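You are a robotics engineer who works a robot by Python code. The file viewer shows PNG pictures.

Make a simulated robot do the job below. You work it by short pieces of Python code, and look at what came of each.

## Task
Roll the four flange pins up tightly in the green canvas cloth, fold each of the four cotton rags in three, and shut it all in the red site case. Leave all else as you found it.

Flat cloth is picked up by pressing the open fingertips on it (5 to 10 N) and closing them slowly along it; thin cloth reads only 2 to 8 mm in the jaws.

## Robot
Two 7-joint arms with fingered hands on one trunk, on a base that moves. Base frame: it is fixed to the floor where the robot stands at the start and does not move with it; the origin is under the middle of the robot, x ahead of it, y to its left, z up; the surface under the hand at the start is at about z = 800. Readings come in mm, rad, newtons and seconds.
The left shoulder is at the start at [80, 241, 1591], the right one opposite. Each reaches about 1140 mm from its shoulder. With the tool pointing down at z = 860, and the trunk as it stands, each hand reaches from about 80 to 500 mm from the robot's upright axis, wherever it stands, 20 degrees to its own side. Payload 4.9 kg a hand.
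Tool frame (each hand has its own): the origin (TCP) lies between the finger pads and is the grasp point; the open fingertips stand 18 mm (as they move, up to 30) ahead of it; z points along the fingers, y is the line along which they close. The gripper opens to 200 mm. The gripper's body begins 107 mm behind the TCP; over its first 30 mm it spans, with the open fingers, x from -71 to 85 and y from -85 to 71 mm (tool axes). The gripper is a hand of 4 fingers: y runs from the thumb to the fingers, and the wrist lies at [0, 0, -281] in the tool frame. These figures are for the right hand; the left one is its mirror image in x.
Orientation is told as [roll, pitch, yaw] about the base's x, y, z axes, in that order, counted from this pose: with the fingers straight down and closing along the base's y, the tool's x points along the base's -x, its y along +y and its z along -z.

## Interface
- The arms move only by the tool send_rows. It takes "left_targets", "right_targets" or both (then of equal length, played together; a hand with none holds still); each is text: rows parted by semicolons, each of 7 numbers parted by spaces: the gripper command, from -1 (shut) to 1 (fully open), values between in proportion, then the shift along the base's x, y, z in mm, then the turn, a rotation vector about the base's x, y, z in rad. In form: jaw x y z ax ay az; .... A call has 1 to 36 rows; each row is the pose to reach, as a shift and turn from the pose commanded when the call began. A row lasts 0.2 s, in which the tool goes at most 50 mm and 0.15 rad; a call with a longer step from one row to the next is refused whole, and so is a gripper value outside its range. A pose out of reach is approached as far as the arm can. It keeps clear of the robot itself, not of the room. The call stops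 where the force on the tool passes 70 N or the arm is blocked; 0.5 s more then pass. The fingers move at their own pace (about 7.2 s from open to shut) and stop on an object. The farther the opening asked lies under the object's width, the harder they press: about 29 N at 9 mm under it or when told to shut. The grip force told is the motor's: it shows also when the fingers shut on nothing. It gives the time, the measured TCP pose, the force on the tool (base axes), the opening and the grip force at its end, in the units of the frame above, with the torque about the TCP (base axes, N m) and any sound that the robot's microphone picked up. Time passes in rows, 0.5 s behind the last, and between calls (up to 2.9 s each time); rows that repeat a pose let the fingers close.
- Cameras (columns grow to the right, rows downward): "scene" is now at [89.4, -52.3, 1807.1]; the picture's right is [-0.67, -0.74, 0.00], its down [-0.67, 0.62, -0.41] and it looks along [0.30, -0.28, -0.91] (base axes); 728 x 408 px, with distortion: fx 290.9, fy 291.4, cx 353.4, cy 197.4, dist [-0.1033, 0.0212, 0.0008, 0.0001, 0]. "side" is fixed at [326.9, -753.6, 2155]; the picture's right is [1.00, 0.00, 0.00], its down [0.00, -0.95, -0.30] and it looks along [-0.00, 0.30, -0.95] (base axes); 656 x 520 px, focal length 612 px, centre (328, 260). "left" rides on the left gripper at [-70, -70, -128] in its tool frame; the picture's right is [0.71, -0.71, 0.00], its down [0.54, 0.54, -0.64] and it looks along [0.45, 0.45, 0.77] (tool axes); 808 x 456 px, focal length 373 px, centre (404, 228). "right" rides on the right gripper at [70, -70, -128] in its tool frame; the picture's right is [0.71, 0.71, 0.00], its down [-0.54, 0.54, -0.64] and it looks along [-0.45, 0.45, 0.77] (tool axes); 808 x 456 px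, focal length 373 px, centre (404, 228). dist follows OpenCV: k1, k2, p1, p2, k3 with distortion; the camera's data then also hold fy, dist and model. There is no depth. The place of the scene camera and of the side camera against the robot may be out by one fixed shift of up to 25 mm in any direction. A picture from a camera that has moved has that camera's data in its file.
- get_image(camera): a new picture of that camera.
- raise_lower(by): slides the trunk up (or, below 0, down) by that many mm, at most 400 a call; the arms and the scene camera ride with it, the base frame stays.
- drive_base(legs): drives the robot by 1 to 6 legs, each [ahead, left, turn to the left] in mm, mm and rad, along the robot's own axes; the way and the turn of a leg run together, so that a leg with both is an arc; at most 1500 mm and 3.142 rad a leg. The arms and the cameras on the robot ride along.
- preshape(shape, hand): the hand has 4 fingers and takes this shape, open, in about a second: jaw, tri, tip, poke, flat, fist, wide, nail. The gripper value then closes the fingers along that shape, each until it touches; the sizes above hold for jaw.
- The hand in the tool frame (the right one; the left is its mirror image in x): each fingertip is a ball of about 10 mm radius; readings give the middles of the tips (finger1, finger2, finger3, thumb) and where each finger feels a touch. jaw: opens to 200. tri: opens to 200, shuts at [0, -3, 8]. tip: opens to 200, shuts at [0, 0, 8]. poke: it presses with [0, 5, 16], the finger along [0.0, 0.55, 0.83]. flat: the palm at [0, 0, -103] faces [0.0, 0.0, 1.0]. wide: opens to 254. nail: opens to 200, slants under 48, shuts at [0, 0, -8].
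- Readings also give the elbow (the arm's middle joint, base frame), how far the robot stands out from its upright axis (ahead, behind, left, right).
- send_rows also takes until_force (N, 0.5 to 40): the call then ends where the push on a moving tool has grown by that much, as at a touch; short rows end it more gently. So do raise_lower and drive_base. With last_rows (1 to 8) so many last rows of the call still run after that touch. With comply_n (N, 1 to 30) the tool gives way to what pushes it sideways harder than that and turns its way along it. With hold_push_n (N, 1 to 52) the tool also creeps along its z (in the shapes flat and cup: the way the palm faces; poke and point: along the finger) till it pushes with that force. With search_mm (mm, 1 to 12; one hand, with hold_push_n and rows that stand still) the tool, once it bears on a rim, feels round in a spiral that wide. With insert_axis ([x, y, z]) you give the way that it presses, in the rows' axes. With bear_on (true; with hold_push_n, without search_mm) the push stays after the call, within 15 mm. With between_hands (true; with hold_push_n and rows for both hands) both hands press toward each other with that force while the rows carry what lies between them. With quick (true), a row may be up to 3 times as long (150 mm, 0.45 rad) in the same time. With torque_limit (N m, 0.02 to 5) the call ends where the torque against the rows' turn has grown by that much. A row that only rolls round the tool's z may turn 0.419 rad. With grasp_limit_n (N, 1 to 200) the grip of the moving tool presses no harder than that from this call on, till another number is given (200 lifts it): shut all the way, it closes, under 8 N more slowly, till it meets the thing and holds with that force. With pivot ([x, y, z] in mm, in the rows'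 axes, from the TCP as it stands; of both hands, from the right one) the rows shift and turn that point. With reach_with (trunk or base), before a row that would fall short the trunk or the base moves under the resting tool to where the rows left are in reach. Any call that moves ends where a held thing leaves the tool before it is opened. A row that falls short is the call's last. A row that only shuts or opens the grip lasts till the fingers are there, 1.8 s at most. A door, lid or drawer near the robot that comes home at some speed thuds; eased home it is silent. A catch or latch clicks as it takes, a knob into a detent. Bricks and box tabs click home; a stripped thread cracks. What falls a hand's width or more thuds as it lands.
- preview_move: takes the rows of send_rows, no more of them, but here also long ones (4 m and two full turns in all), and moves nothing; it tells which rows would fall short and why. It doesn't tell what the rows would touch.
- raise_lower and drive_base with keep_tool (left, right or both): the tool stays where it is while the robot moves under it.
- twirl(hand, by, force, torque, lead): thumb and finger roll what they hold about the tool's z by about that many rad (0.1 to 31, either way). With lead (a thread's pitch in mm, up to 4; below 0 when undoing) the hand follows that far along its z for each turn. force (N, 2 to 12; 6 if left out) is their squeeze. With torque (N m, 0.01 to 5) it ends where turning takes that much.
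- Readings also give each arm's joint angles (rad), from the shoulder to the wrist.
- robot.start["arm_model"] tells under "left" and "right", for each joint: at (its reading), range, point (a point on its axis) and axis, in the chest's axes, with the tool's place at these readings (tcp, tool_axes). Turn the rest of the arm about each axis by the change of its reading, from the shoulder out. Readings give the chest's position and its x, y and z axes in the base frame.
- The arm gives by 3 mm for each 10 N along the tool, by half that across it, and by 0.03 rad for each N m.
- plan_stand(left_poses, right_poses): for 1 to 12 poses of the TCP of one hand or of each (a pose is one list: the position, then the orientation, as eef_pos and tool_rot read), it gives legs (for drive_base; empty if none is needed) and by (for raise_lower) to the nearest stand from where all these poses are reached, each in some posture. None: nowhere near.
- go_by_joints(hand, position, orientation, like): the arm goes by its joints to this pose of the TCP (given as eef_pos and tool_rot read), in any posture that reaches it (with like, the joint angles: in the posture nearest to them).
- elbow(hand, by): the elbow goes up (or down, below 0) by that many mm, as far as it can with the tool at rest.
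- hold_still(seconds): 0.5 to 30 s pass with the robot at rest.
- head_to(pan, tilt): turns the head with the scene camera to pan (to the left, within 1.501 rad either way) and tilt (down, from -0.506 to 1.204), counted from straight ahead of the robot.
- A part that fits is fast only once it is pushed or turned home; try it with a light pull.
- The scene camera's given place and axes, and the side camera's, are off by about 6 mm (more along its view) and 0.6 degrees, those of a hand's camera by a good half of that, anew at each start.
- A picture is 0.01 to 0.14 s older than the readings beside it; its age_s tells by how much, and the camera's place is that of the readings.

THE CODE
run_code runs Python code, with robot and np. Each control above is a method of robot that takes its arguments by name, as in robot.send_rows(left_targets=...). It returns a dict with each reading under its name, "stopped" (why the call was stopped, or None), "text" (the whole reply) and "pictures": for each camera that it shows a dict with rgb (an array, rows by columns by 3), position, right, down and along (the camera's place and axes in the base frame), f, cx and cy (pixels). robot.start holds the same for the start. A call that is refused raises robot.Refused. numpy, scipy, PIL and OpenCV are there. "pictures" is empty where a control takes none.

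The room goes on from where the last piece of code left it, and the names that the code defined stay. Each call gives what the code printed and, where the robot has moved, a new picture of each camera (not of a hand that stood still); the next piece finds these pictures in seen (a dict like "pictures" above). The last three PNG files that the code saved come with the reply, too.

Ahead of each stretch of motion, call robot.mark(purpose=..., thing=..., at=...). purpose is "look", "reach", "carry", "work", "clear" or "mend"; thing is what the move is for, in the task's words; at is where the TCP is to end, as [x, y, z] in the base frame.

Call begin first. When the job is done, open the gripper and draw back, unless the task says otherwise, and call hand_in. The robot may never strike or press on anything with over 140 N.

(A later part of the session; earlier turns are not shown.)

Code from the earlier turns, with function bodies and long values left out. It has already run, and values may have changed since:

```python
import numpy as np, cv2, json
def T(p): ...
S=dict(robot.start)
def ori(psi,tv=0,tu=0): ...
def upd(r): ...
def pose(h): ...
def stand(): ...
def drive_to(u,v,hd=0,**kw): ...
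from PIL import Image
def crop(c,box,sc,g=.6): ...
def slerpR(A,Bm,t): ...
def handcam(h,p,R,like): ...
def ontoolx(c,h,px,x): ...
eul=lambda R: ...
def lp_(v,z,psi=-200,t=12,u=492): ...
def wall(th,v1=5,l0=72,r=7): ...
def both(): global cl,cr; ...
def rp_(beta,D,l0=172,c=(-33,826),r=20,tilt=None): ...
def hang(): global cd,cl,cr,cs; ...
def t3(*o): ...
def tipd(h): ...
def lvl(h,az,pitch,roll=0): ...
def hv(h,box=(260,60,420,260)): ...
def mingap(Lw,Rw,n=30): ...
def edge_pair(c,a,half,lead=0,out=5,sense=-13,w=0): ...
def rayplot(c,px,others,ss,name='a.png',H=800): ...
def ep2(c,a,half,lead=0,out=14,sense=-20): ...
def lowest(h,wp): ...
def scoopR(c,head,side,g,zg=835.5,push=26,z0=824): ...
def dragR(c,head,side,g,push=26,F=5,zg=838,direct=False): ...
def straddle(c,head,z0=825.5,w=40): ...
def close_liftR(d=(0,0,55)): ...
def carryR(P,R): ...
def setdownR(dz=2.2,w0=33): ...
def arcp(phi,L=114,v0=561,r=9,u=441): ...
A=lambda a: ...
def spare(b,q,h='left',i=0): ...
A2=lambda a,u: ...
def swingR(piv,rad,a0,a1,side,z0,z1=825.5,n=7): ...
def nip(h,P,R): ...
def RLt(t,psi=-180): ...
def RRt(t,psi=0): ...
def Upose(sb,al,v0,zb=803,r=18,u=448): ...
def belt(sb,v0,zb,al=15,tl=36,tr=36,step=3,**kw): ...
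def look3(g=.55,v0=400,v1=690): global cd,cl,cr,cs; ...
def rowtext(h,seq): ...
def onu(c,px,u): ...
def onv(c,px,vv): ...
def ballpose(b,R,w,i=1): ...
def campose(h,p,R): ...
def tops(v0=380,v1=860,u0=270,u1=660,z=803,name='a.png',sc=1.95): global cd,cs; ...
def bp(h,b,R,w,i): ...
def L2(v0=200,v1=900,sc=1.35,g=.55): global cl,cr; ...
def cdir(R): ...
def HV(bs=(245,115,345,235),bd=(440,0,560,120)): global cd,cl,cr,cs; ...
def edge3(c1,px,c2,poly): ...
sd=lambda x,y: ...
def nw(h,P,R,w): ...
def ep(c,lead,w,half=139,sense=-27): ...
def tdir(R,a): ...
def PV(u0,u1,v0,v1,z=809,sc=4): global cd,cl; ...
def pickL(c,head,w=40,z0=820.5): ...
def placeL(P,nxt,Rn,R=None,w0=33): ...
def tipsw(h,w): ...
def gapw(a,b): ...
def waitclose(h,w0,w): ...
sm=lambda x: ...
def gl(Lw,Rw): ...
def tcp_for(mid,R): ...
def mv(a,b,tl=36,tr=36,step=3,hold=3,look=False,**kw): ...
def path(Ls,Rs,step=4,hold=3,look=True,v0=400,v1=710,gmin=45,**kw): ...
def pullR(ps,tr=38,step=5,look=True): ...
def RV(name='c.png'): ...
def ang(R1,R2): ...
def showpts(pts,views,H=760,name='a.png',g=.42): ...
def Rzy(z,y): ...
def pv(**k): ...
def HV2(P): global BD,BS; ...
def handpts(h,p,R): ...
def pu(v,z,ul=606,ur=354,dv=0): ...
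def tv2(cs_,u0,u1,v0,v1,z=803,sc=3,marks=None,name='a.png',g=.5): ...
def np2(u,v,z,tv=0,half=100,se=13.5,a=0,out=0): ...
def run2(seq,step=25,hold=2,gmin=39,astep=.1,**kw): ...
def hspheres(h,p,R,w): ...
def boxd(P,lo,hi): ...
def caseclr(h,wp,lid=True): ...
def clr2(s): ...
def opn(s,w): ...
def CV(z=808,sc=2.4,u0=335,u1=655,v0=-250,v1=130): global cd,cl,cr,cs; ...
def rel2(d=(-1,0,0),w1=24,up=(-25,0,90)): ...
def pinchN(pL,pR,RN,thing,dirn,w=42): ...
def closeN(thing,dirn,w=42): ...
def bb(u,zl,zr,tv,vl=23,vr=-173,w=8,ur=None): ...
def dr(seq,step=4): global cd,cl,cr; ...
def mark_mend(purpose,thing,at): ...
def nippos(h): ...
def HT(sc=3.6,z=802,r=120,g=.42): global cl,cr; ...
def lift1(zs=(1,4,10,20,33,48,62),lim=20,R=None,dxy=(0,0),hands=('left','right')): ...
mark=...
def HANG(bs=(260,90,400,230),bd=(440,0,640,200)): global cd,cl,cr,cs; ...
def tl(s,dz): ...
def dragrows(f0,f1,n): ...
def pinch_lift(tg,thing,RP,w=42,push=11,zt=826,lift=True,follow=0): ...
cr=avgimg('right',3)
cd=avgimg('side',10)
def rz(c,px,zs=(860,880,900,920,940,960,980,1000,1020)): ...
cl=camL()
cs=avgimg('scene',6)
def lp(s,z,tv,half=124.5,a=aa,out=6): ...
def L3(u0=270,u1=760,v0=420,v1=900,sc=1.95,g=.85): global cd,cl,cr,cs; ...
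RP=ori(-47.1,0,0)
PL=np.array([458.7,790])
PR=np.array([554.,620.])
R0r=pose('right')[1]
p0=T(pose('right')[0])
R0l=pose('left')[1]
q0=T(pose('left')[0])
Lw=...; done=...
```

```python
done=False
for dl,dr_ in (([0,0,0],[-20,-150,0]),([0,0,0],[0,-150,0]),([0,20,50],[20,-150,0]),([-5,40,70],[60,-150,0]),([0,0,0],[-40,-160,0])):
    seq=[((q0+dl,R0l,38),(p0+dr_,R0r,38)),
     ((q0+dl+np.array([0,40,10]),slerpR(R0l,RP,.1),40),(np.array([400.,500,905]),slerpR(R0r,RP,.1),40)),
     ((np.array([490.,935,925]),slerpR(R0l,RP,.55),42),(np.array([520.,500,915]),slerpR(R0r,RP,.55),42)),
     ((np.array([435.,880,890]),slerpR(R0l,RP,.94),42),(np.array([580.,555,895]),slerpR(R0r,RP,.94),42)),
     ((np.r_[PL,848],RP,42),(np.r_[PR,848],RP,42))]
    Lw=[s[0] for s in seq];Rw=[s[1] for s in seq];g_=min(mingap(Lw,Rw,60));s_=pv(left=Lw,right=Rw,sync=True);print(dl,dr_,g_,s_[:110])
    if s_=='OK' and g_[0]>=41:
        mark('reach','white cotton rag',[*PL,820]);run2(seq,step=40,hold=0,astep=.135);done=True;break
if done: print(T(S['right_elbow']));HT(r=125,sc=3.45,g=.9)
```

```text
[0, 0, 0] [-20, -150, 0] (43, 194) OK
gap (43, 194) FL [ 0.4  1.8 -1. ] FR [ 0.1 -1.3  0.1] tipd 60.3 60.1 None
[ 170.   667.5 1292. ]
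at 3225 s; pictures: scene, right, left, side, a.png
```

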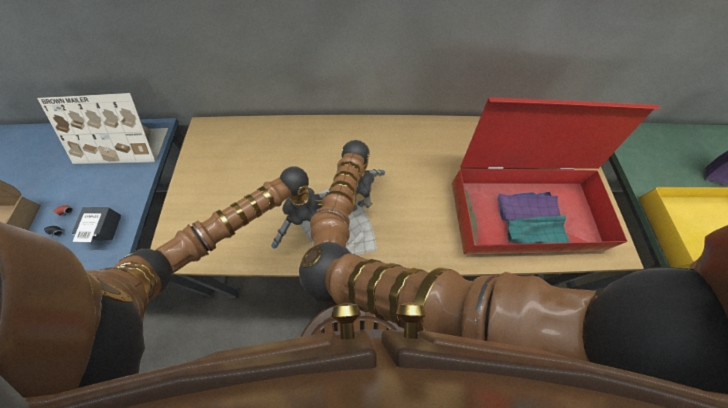

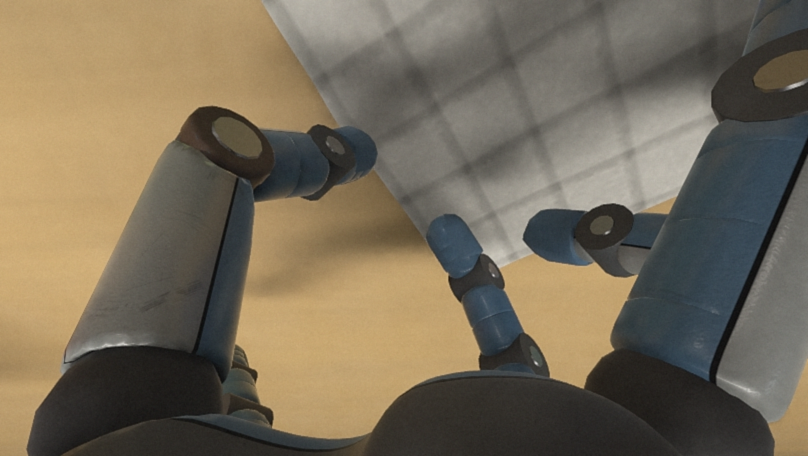

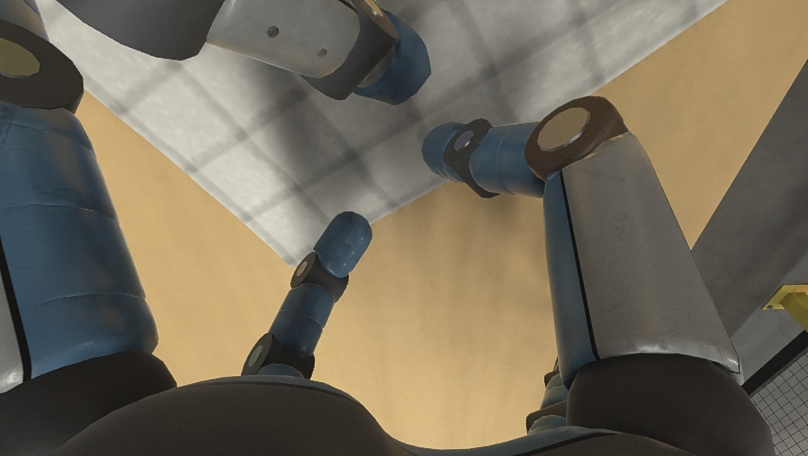

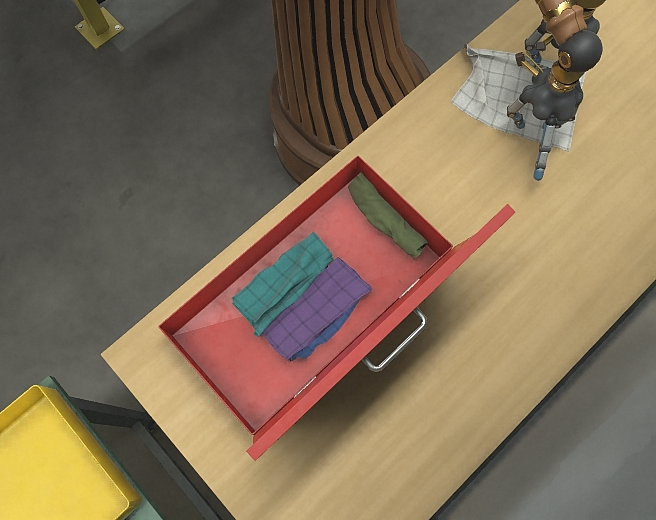

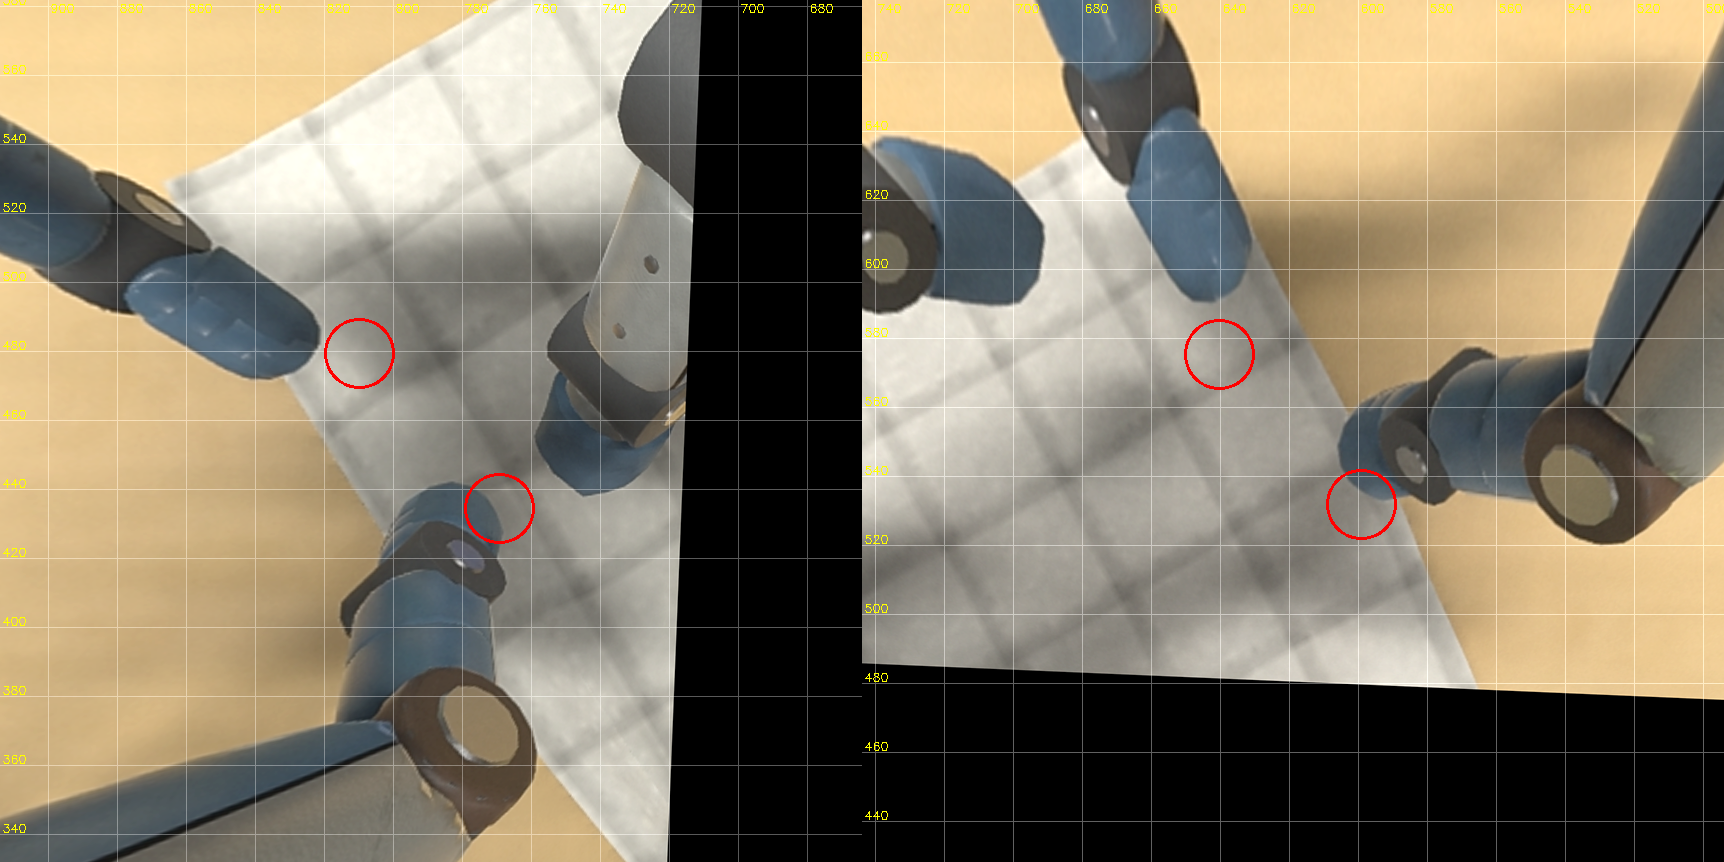

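```python
RP=ori(-47,0,0);PL=np.array([453.5,792.5]);PR=np.array([550.5,621.5])
g_=mingap([(np.r_[PL,819.],RP,42)],[(np.r_[PR,819.],RP,42)]);print(min(g_));assert min(g_)[0]>=39
print(pinch_lift({'left':(PL,RP,(1,0)),'right':(PR,RP,(1,0))},'white cotton rag',RP,w=41))
L3()
```

```text
(43, 195)
{'left': (np.float64(816.1), np.float64(4.5)), 'right': (np.float64(819.2), np.float64(13.5))}
  > left_mean force: [-0.96, 1.8, 10.89]
  > left_touch: [-, -, [117.8, -0.1, 13.7], -]
  > right_mean force: [-0.31, 2.47, 11.04]
  > left joints allow a turn about the tool's z of: [5.236, -1.92]
  > right joints allow a turn about the tool's z of: [4.014, -2.443]
left T [452.7 790.9 814.4] psi,tv,tu [-47.   -0.1  -0.3] F [-1.1  2.1  9. ] w 30.4 g 7.1 q [1.15, 0.62, -2.03, 1.6, 0.57, -1.33, 1.57]
right T [550.1 621.2 820. ] psi,tv,tu [-46.8   0.2  -0.5] F [-2.2  1.8 10.5] w 0.0 g 6.8 q [-1.23, 0.8, 1.76, 1.19, -0.88, -1.18, -0.93]
t 3231.5 stand [ -45.6  609.5    0.2 1600.9]
left [[-116.2, -0.6, 5.4], [0.1, 14.3, 2.3], [116.8, 0.3, 5.9], [0.2, -15.8, 3.1]]
right [[115.3, 0.2, 5.8], [0.0, 10.0, 9.0], [-115.6, 0.3, 5.9], [-0.8, -9.0, 7.7]]
tipd [30.1, 19.1]
tipd [19.1, 19.6]
tipd [18.2, 19.6]
True
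at 3235 s; pictures: scene, right, left, side, a.png, b.png
```

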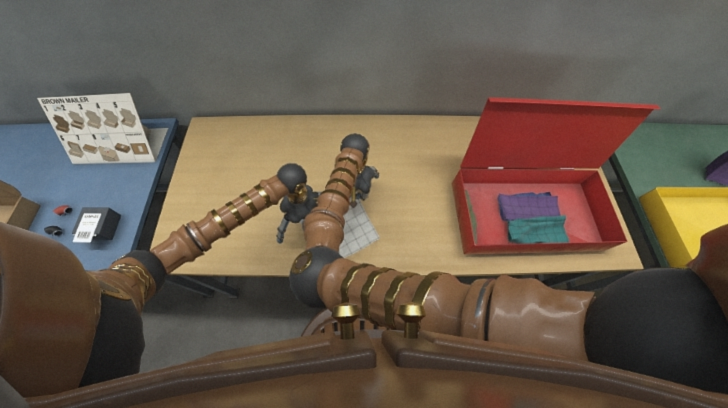

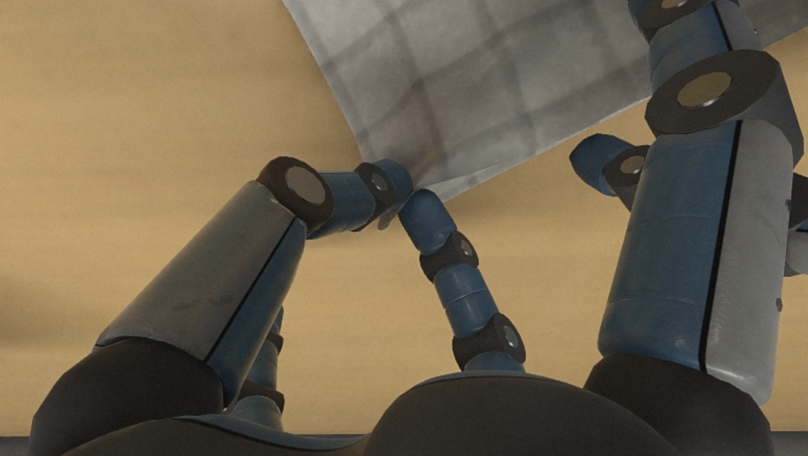

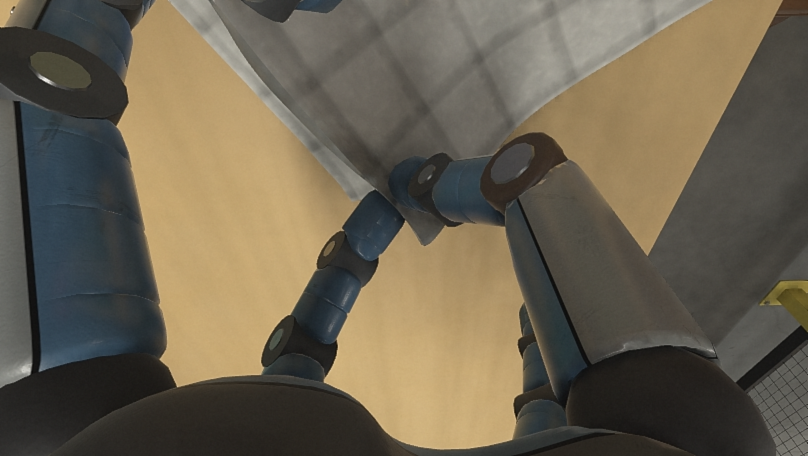

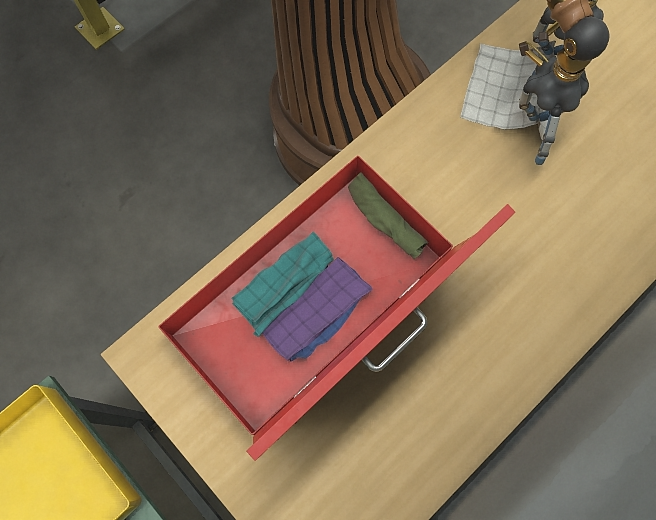

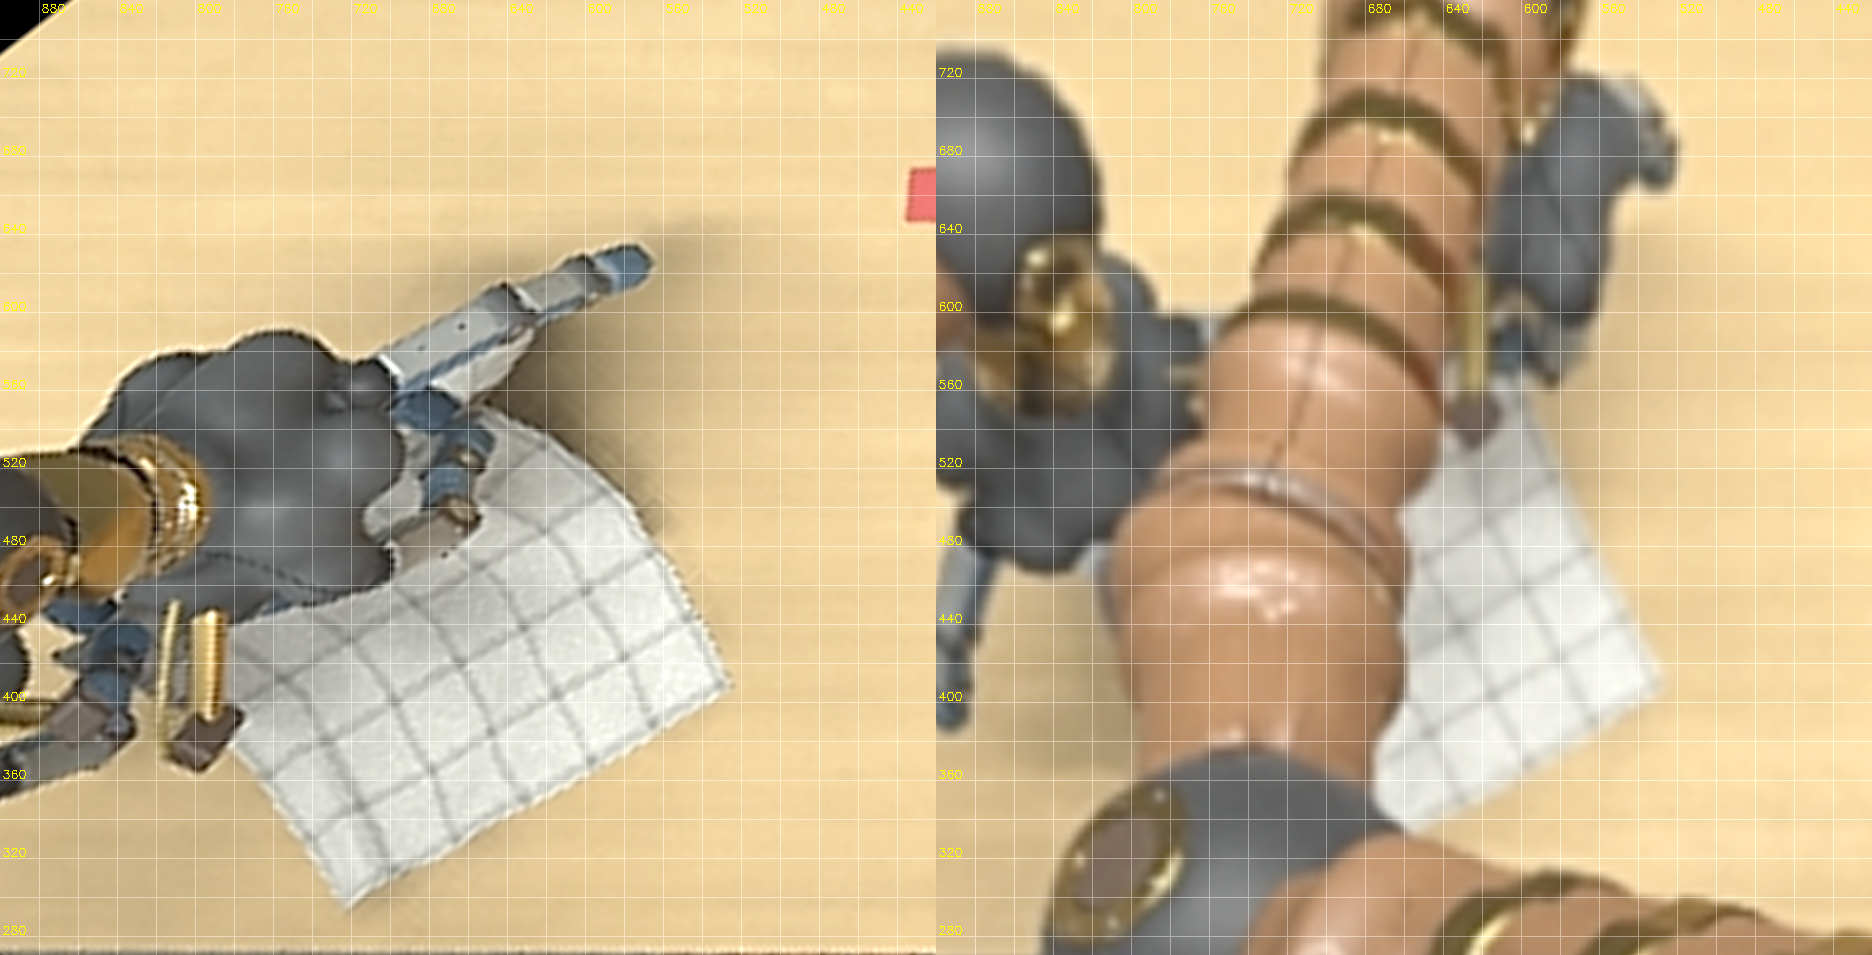

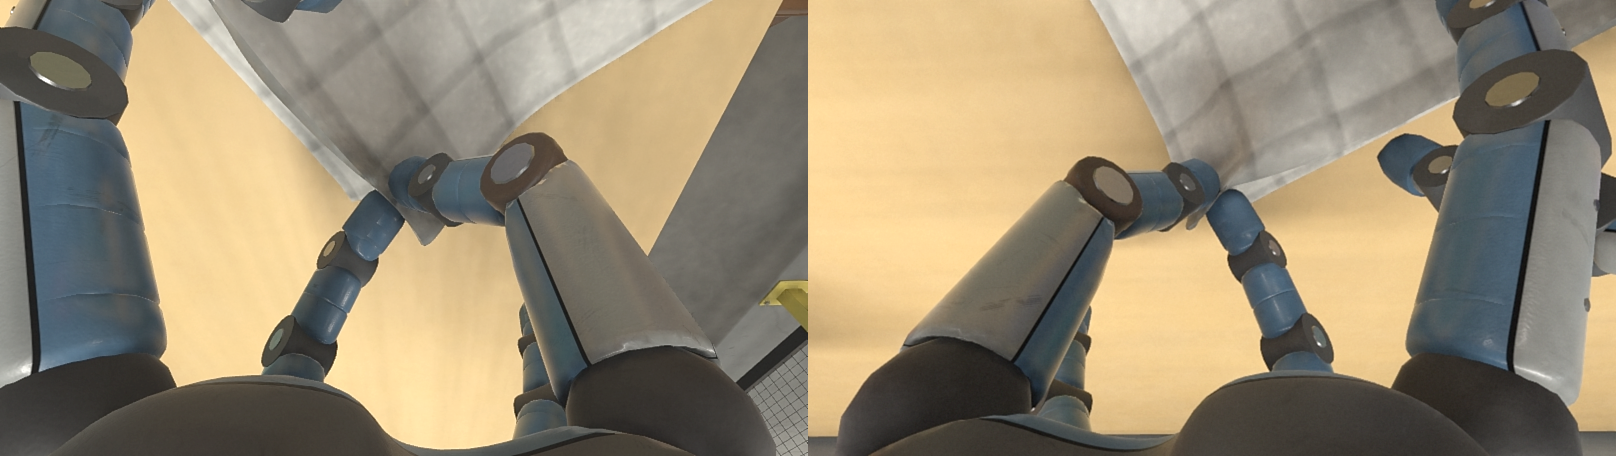

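```python
nl,nr=nippos('left'),nippos('right');c=(nl+nr)/2;d=nl-nr;a0=np.degrees(np.arctan2(-d[0],d[1]));hf=np.linalg.norm(d)/2;print(c,a0,hf)
seq=[np2(c[0]-8,c[1]-5,950,-3,hf,a=a0-3),np2(492,680,1050,-9,hf+.7,a=13),np2(495,650,1160,-15,hf+1.5,a=0)]
mark('carry','white cotton rag',[495,750,1160])
run2(seq,step=34,hold=0,astep=.11)
print(T(S['right_elbow']))
if T(S['right_elbow'])[1]>stand()[1]+40:
    r=robot.elbow(hand='right',by=-200);upd(r);print(T(S['right_elbow']))
mark('carry','white cotton rag',[495,15,1160])
drive_to(-47,-112,0)
print(stand(),nippos('left'),nippos('right'),tipd('left'),tipd('right'))
HANG(bs=(260,90,400,230),bd=(190,170,390,370))
```

```text
[501.4 707.1 872.3] 29.924011054512338 97.8996113461668
gap (48, 195) FL [-1.5  1.2 -2.5] FR [0.5 1.2 0. ] tipd 18.2 19.6 None
[  70.5  773.3 1404. ]
[  75.9  580.4 1206. ]
left T [ 490.    14.  1164.2] psi,tv,tu [-78.  -14.7  -0.2] F [-1.3  0.7 -1.3] w 14.9 g 20.0 q [0.95, 0.95, -1.71, 2.29, 0.75, -1.79, 1.46]
right T [ 482.5 -185.2 1167.6] psi,tv,tu [-77.8 -14.8  -0.3] F [ 0.2  1.3 -0.3] w 0.0 g 19.8 q [-1.56, 0.47, 1.35, 2.24, -0.56, -2.0, -0.38]
t 3244.2 stand [ -51.3 -109.    -1.1 1600.7]
(np.float64(-51.33146539935122), np.float64(-109.00495704304097), np.float64(-1.099271672936824), 1600.7) [ 489.5   13.6 1160.5] [ 485.1 -184.4 1160. ] 18.2 19.6
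at 3245 s; pictures: scene, right, left, side, b.png, a.png
```

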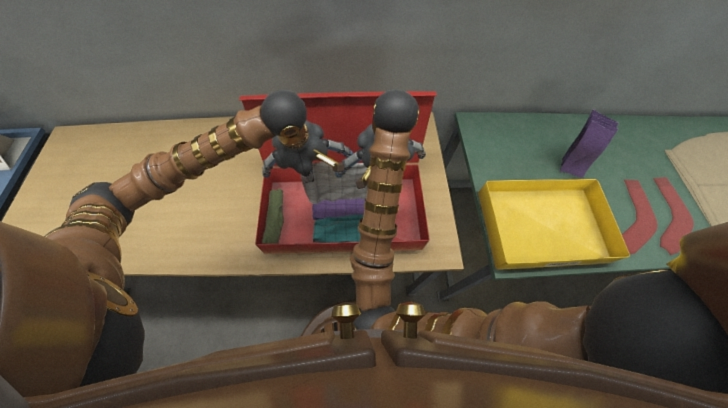

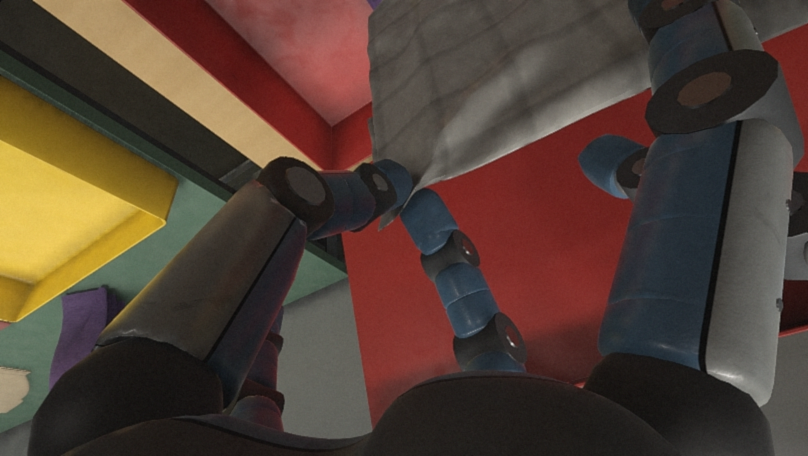

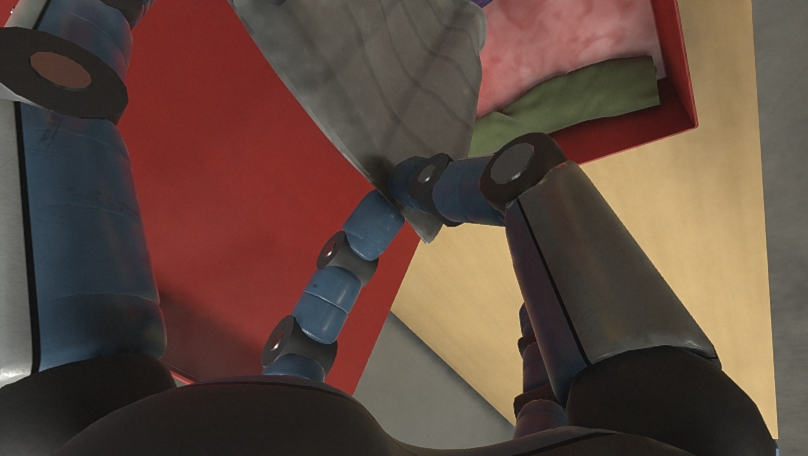

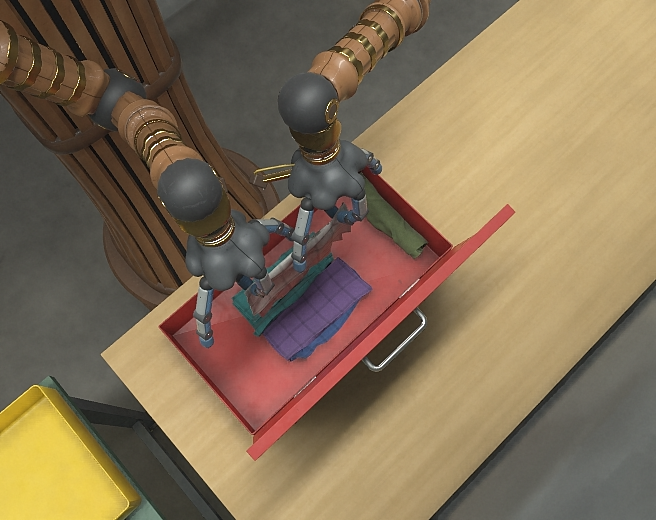

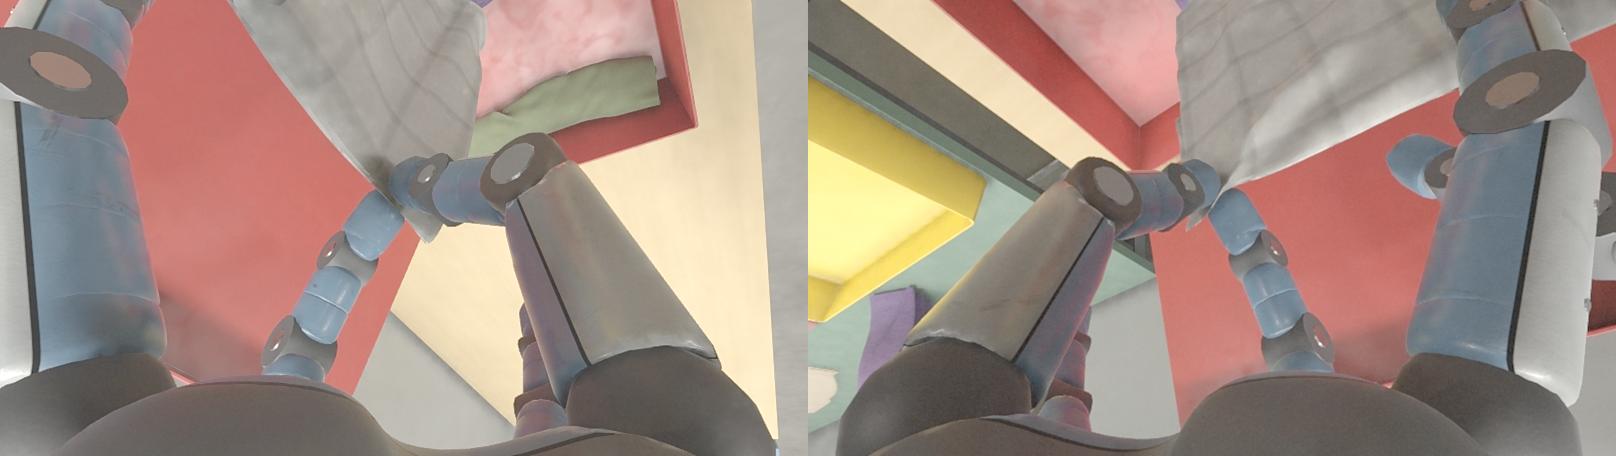

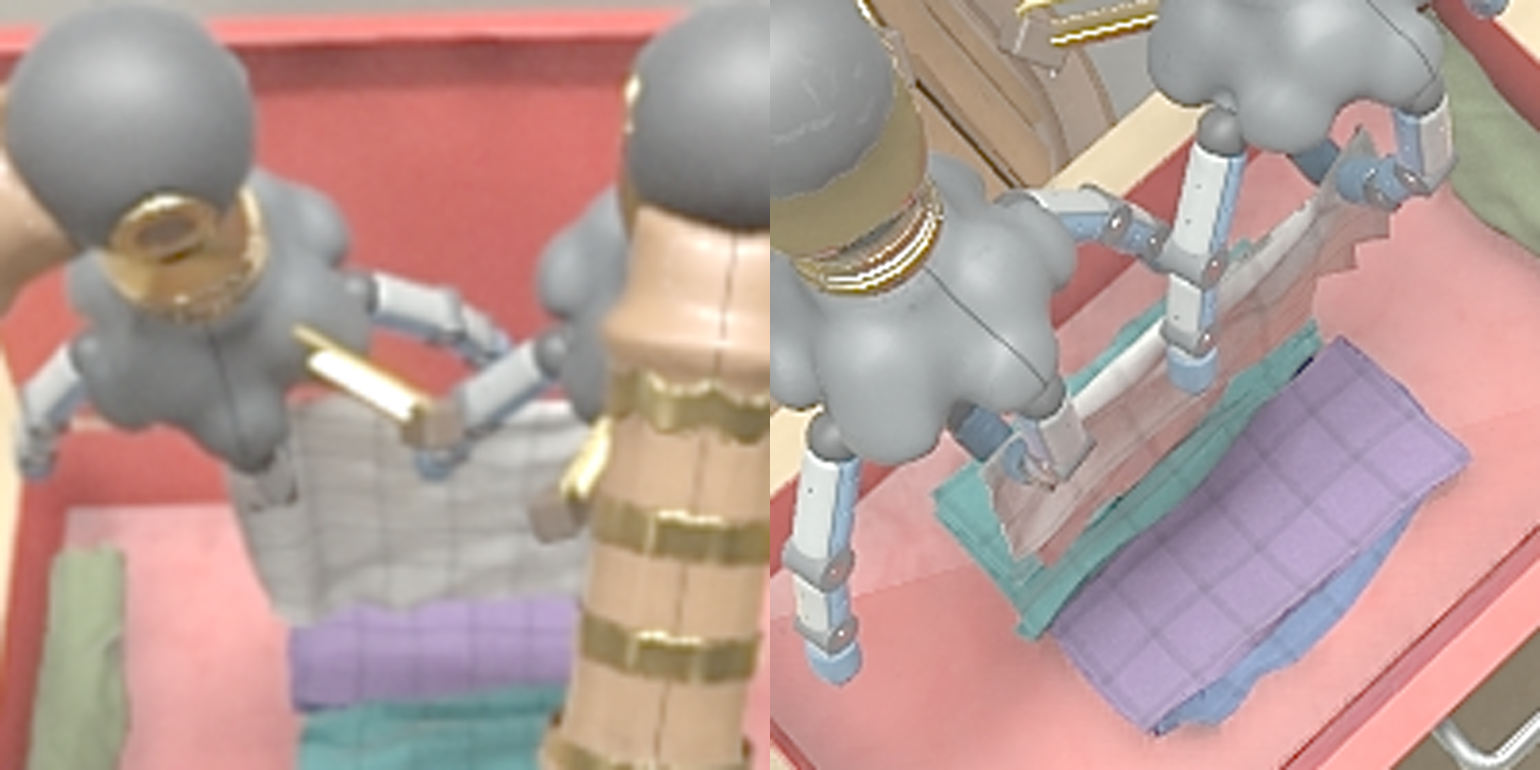

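```python
t3((cs,(310.9,202.4)),(cl,(486,15)),(cd,(343.2,238.8)))
t3((cr,(369,14)),(cd,(253.6,315.5)))
Image.fromarray(np.hstack([crop(cl,(330,0,530,200),4.4,.7),crop(cr,(330,0,530,200),4.4,.7)])).save('a.png')
Image.fromarray(np.hstack([crop(cs,(290,150,380,215),10,.8),crop(cd,(235,205,365,335),5,.8)])).save('b.png')
```

```text
[472.  35. 941.] [5.5, 15.4, 14.7]
[ 481. -191.  970.] [8.2, 8.2]
at 3245 s; pictures: a.png, b.png
```

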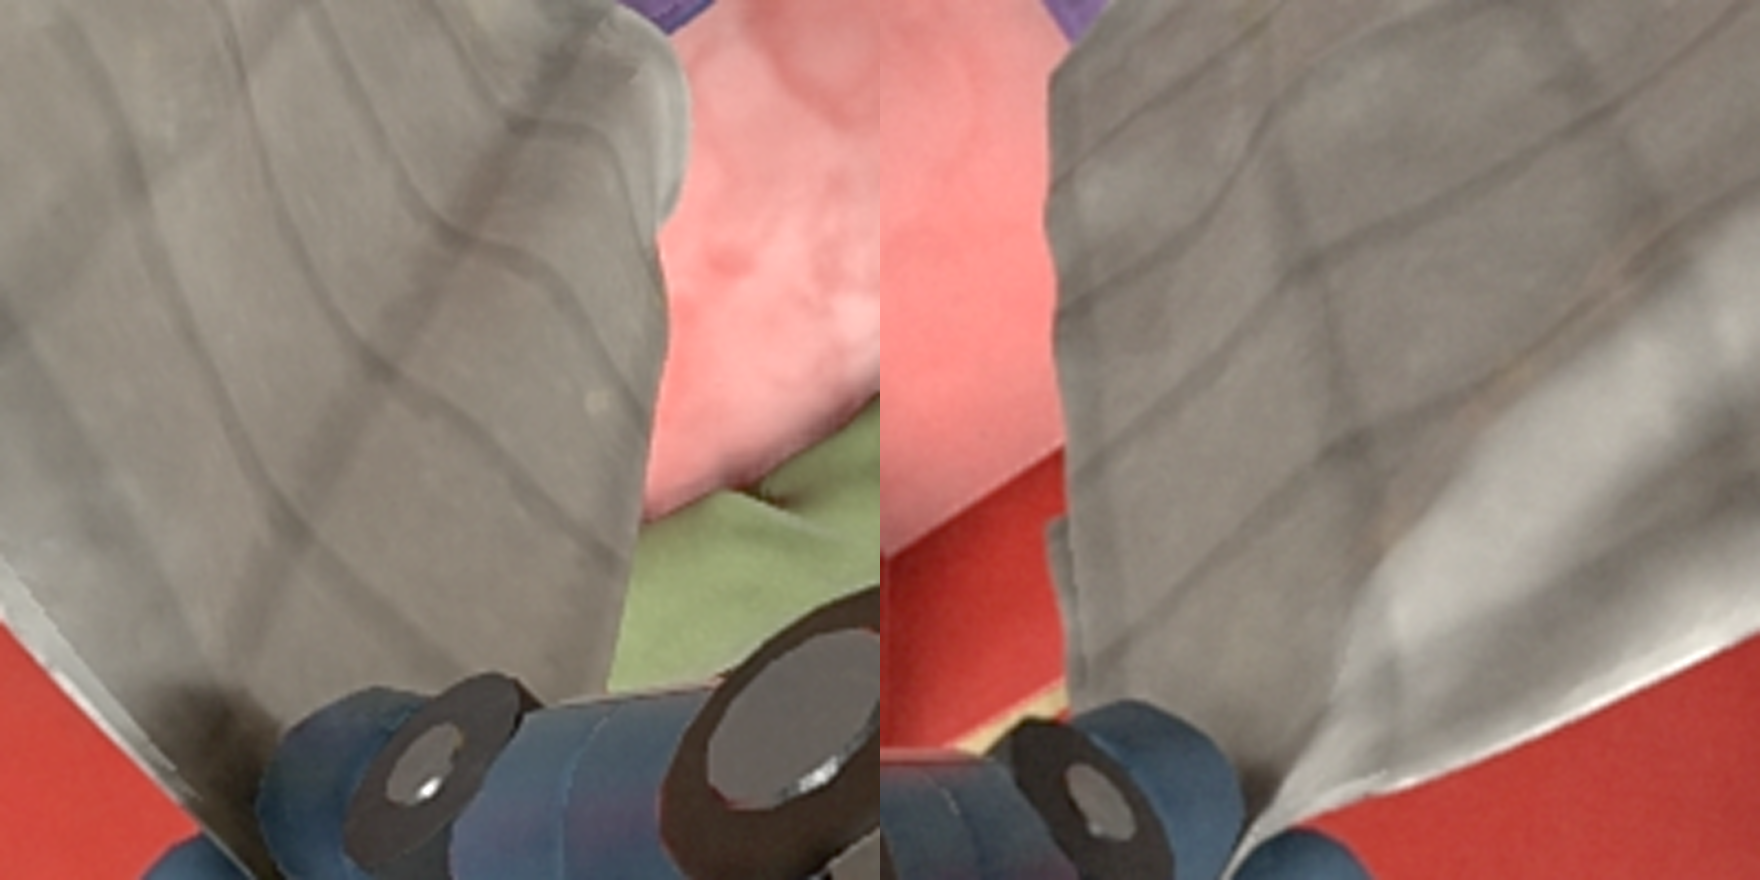

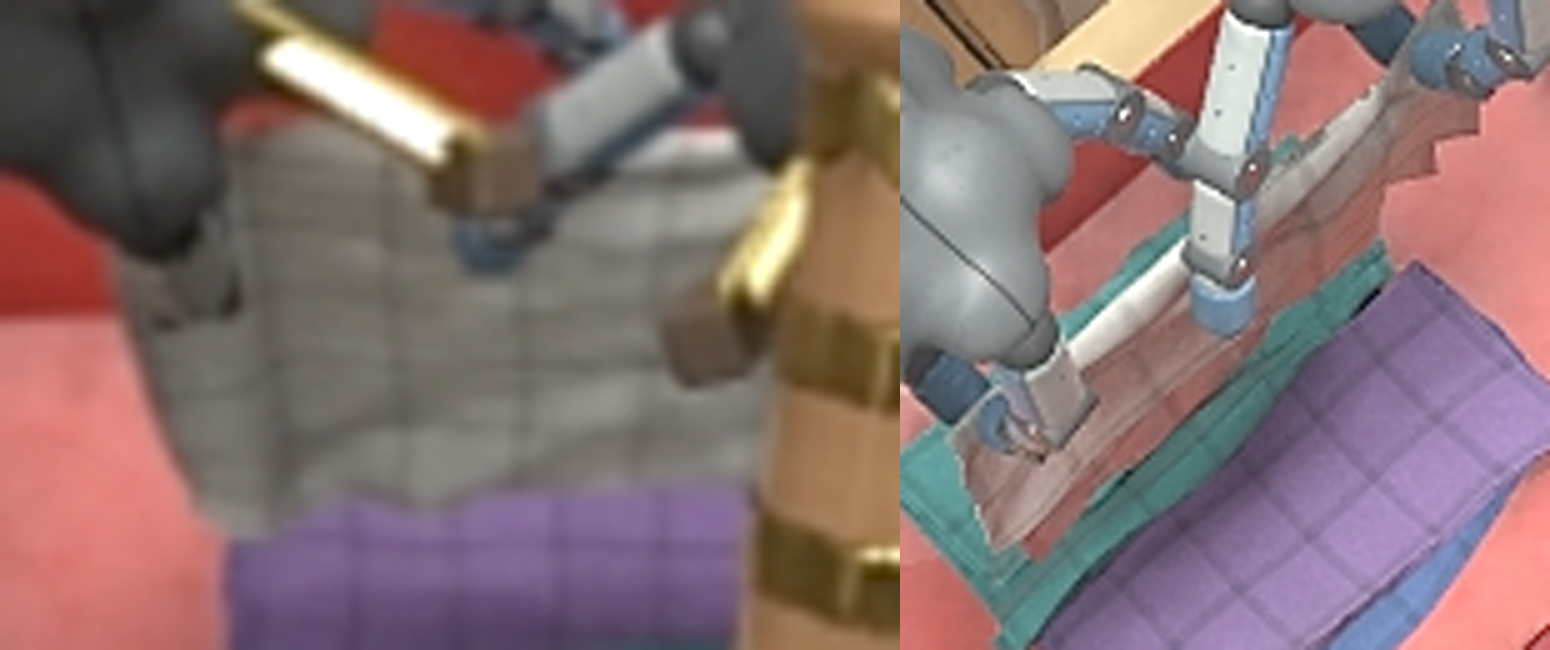

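```python
vc=-80;hf=99.3
seq=[np2(u,vc,z,tv,hf) for u,z,tv in [(462,1075,-18),(479,1031,-21),(502,1016,-24),(529,992,-28),(567,962,-34),(598,939,-40)]]
print([clr2(s) for s in seq])
mark('work','white cotton rag',[598,20,943])
run2(seq,step=19,hold=1)
CV(z=820)
```

```text
[{'lid': 156, 'skirt': 163, 'left': 164}, {'left': 125, 'right': 132, 'lid': 135}, {'left': 112, 'lid': 114, 'right': 120}, {'lid': 89, 'left': 94, 'skirt': 94}, {'lid': 53, 'skirt': 62, 'back': 67}, {'lid': 21, 'back': 30, 'skirt': 46}]
gap (49, 198) FL [-0.5  0.5 -1.6] FR [-0.8  1.3  1.7] tipd 18.2 19.6 None
at 3250 s; pictures: scene, right, left, side, a.png, b.png
```

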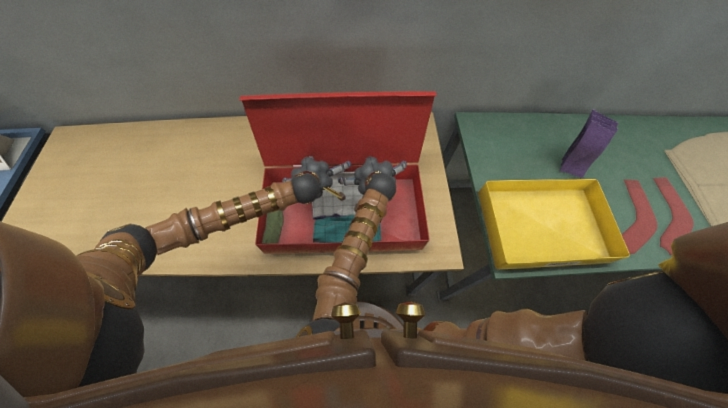

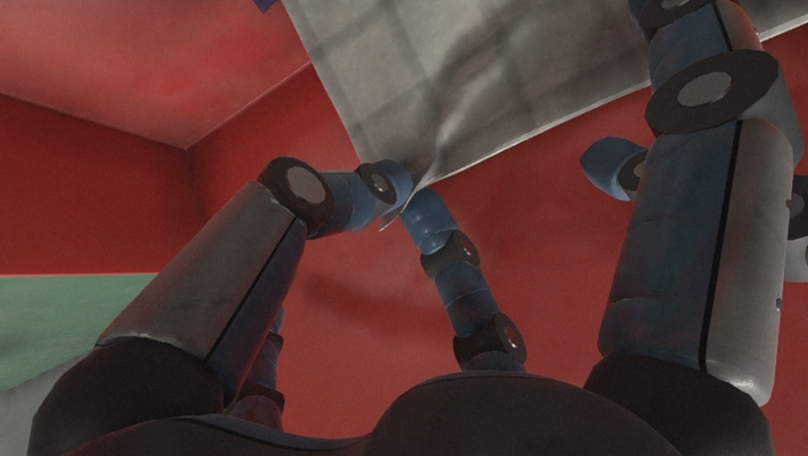

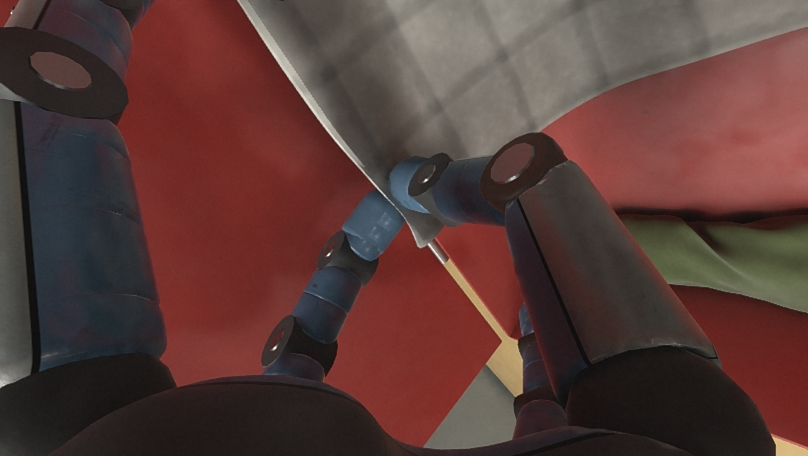

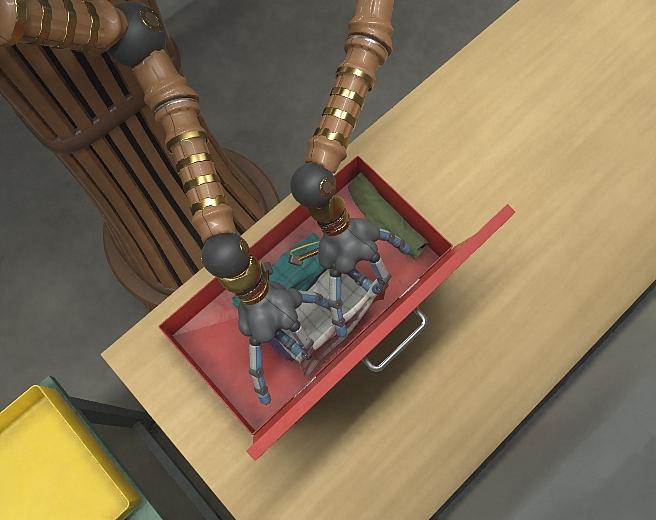

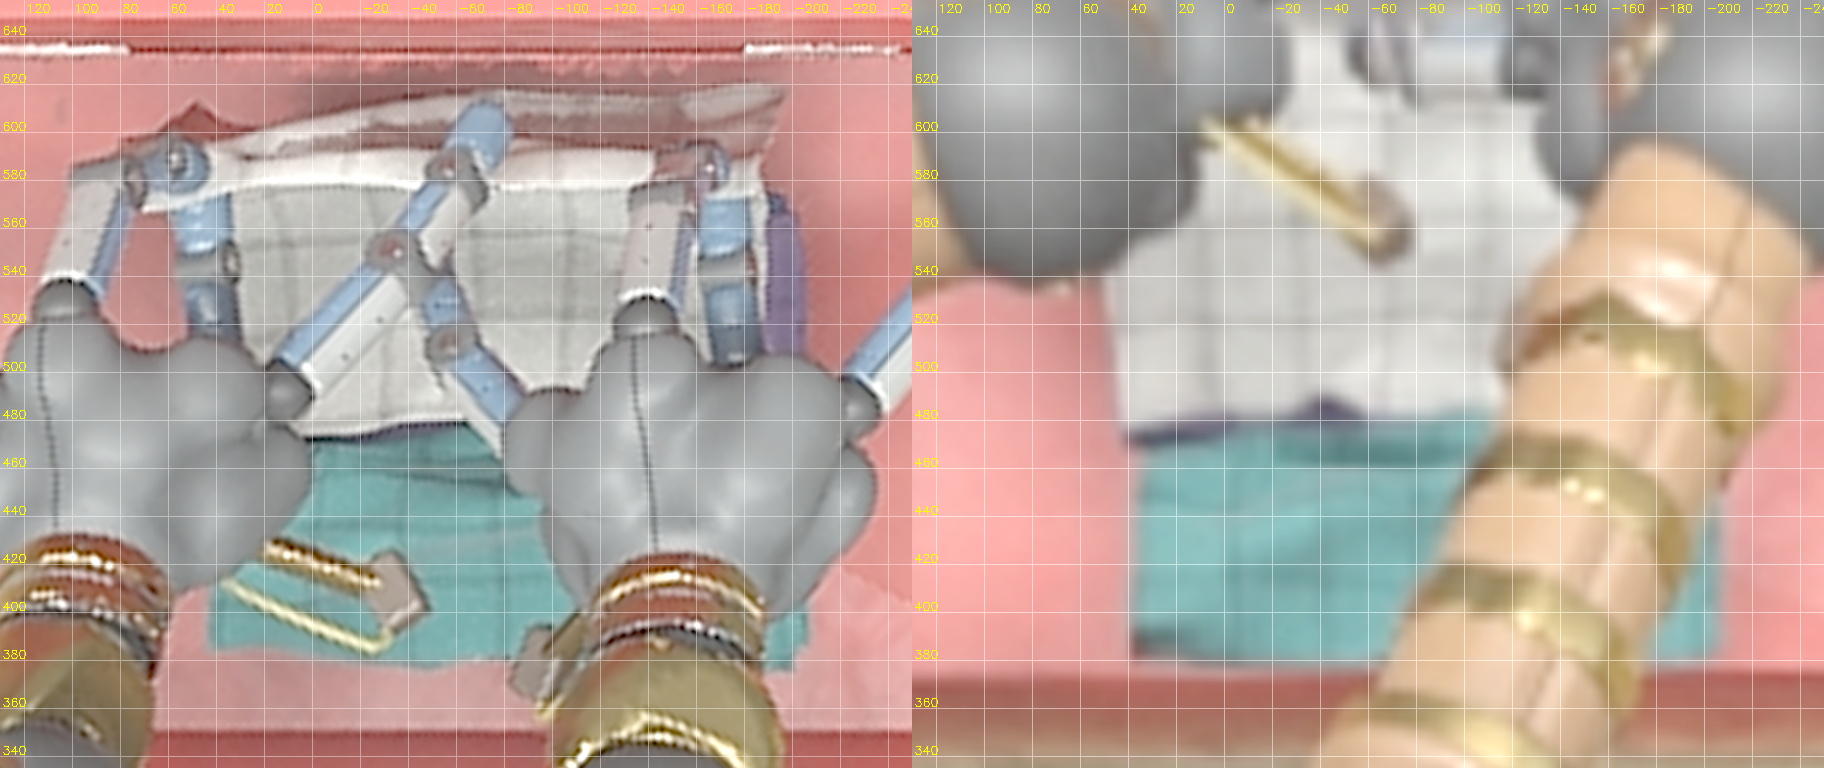

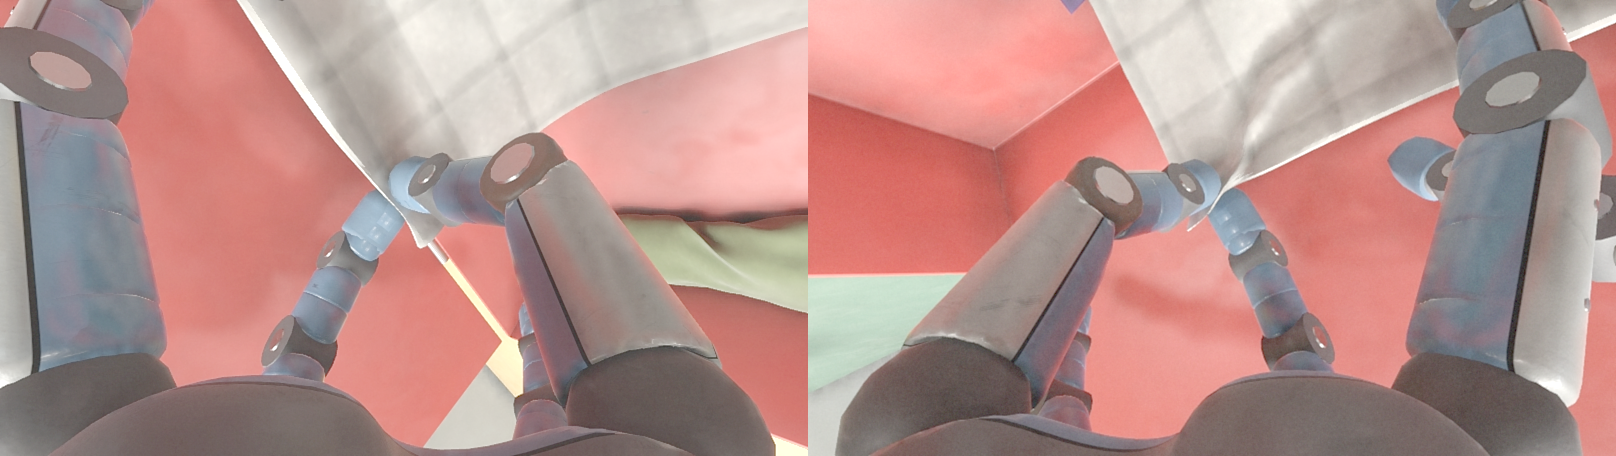

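```python
seq=[np2(u,vc-1,z,tv,hf) for u,z,tv in [(566,929,-34),(537,905,-27),(516,878,-21),(504,854,-17)]]
print([clr2(s) for s in seq])
mark('work','white cotton rag',[504,20,858])
run2(seq,step=16,hold=1)
CV(z=826)
```

```text
[{'back': 44, 'lid': 48, 'right': 50}, {'roll': 37, 'right': 38, 'back': 59}, {'roll': 16, 'right': 37, 'floor': 52}, {'roll': 9, 'floor': 29, 'right': 37}]
gap (49, 198) FL [-0.2  1.  -1.5] FR [-0.1  0.8 -0.1] tipd 18.2 19.6 None
at 3252 s; pictures: scene, right, left, side, a.png, b.png
```

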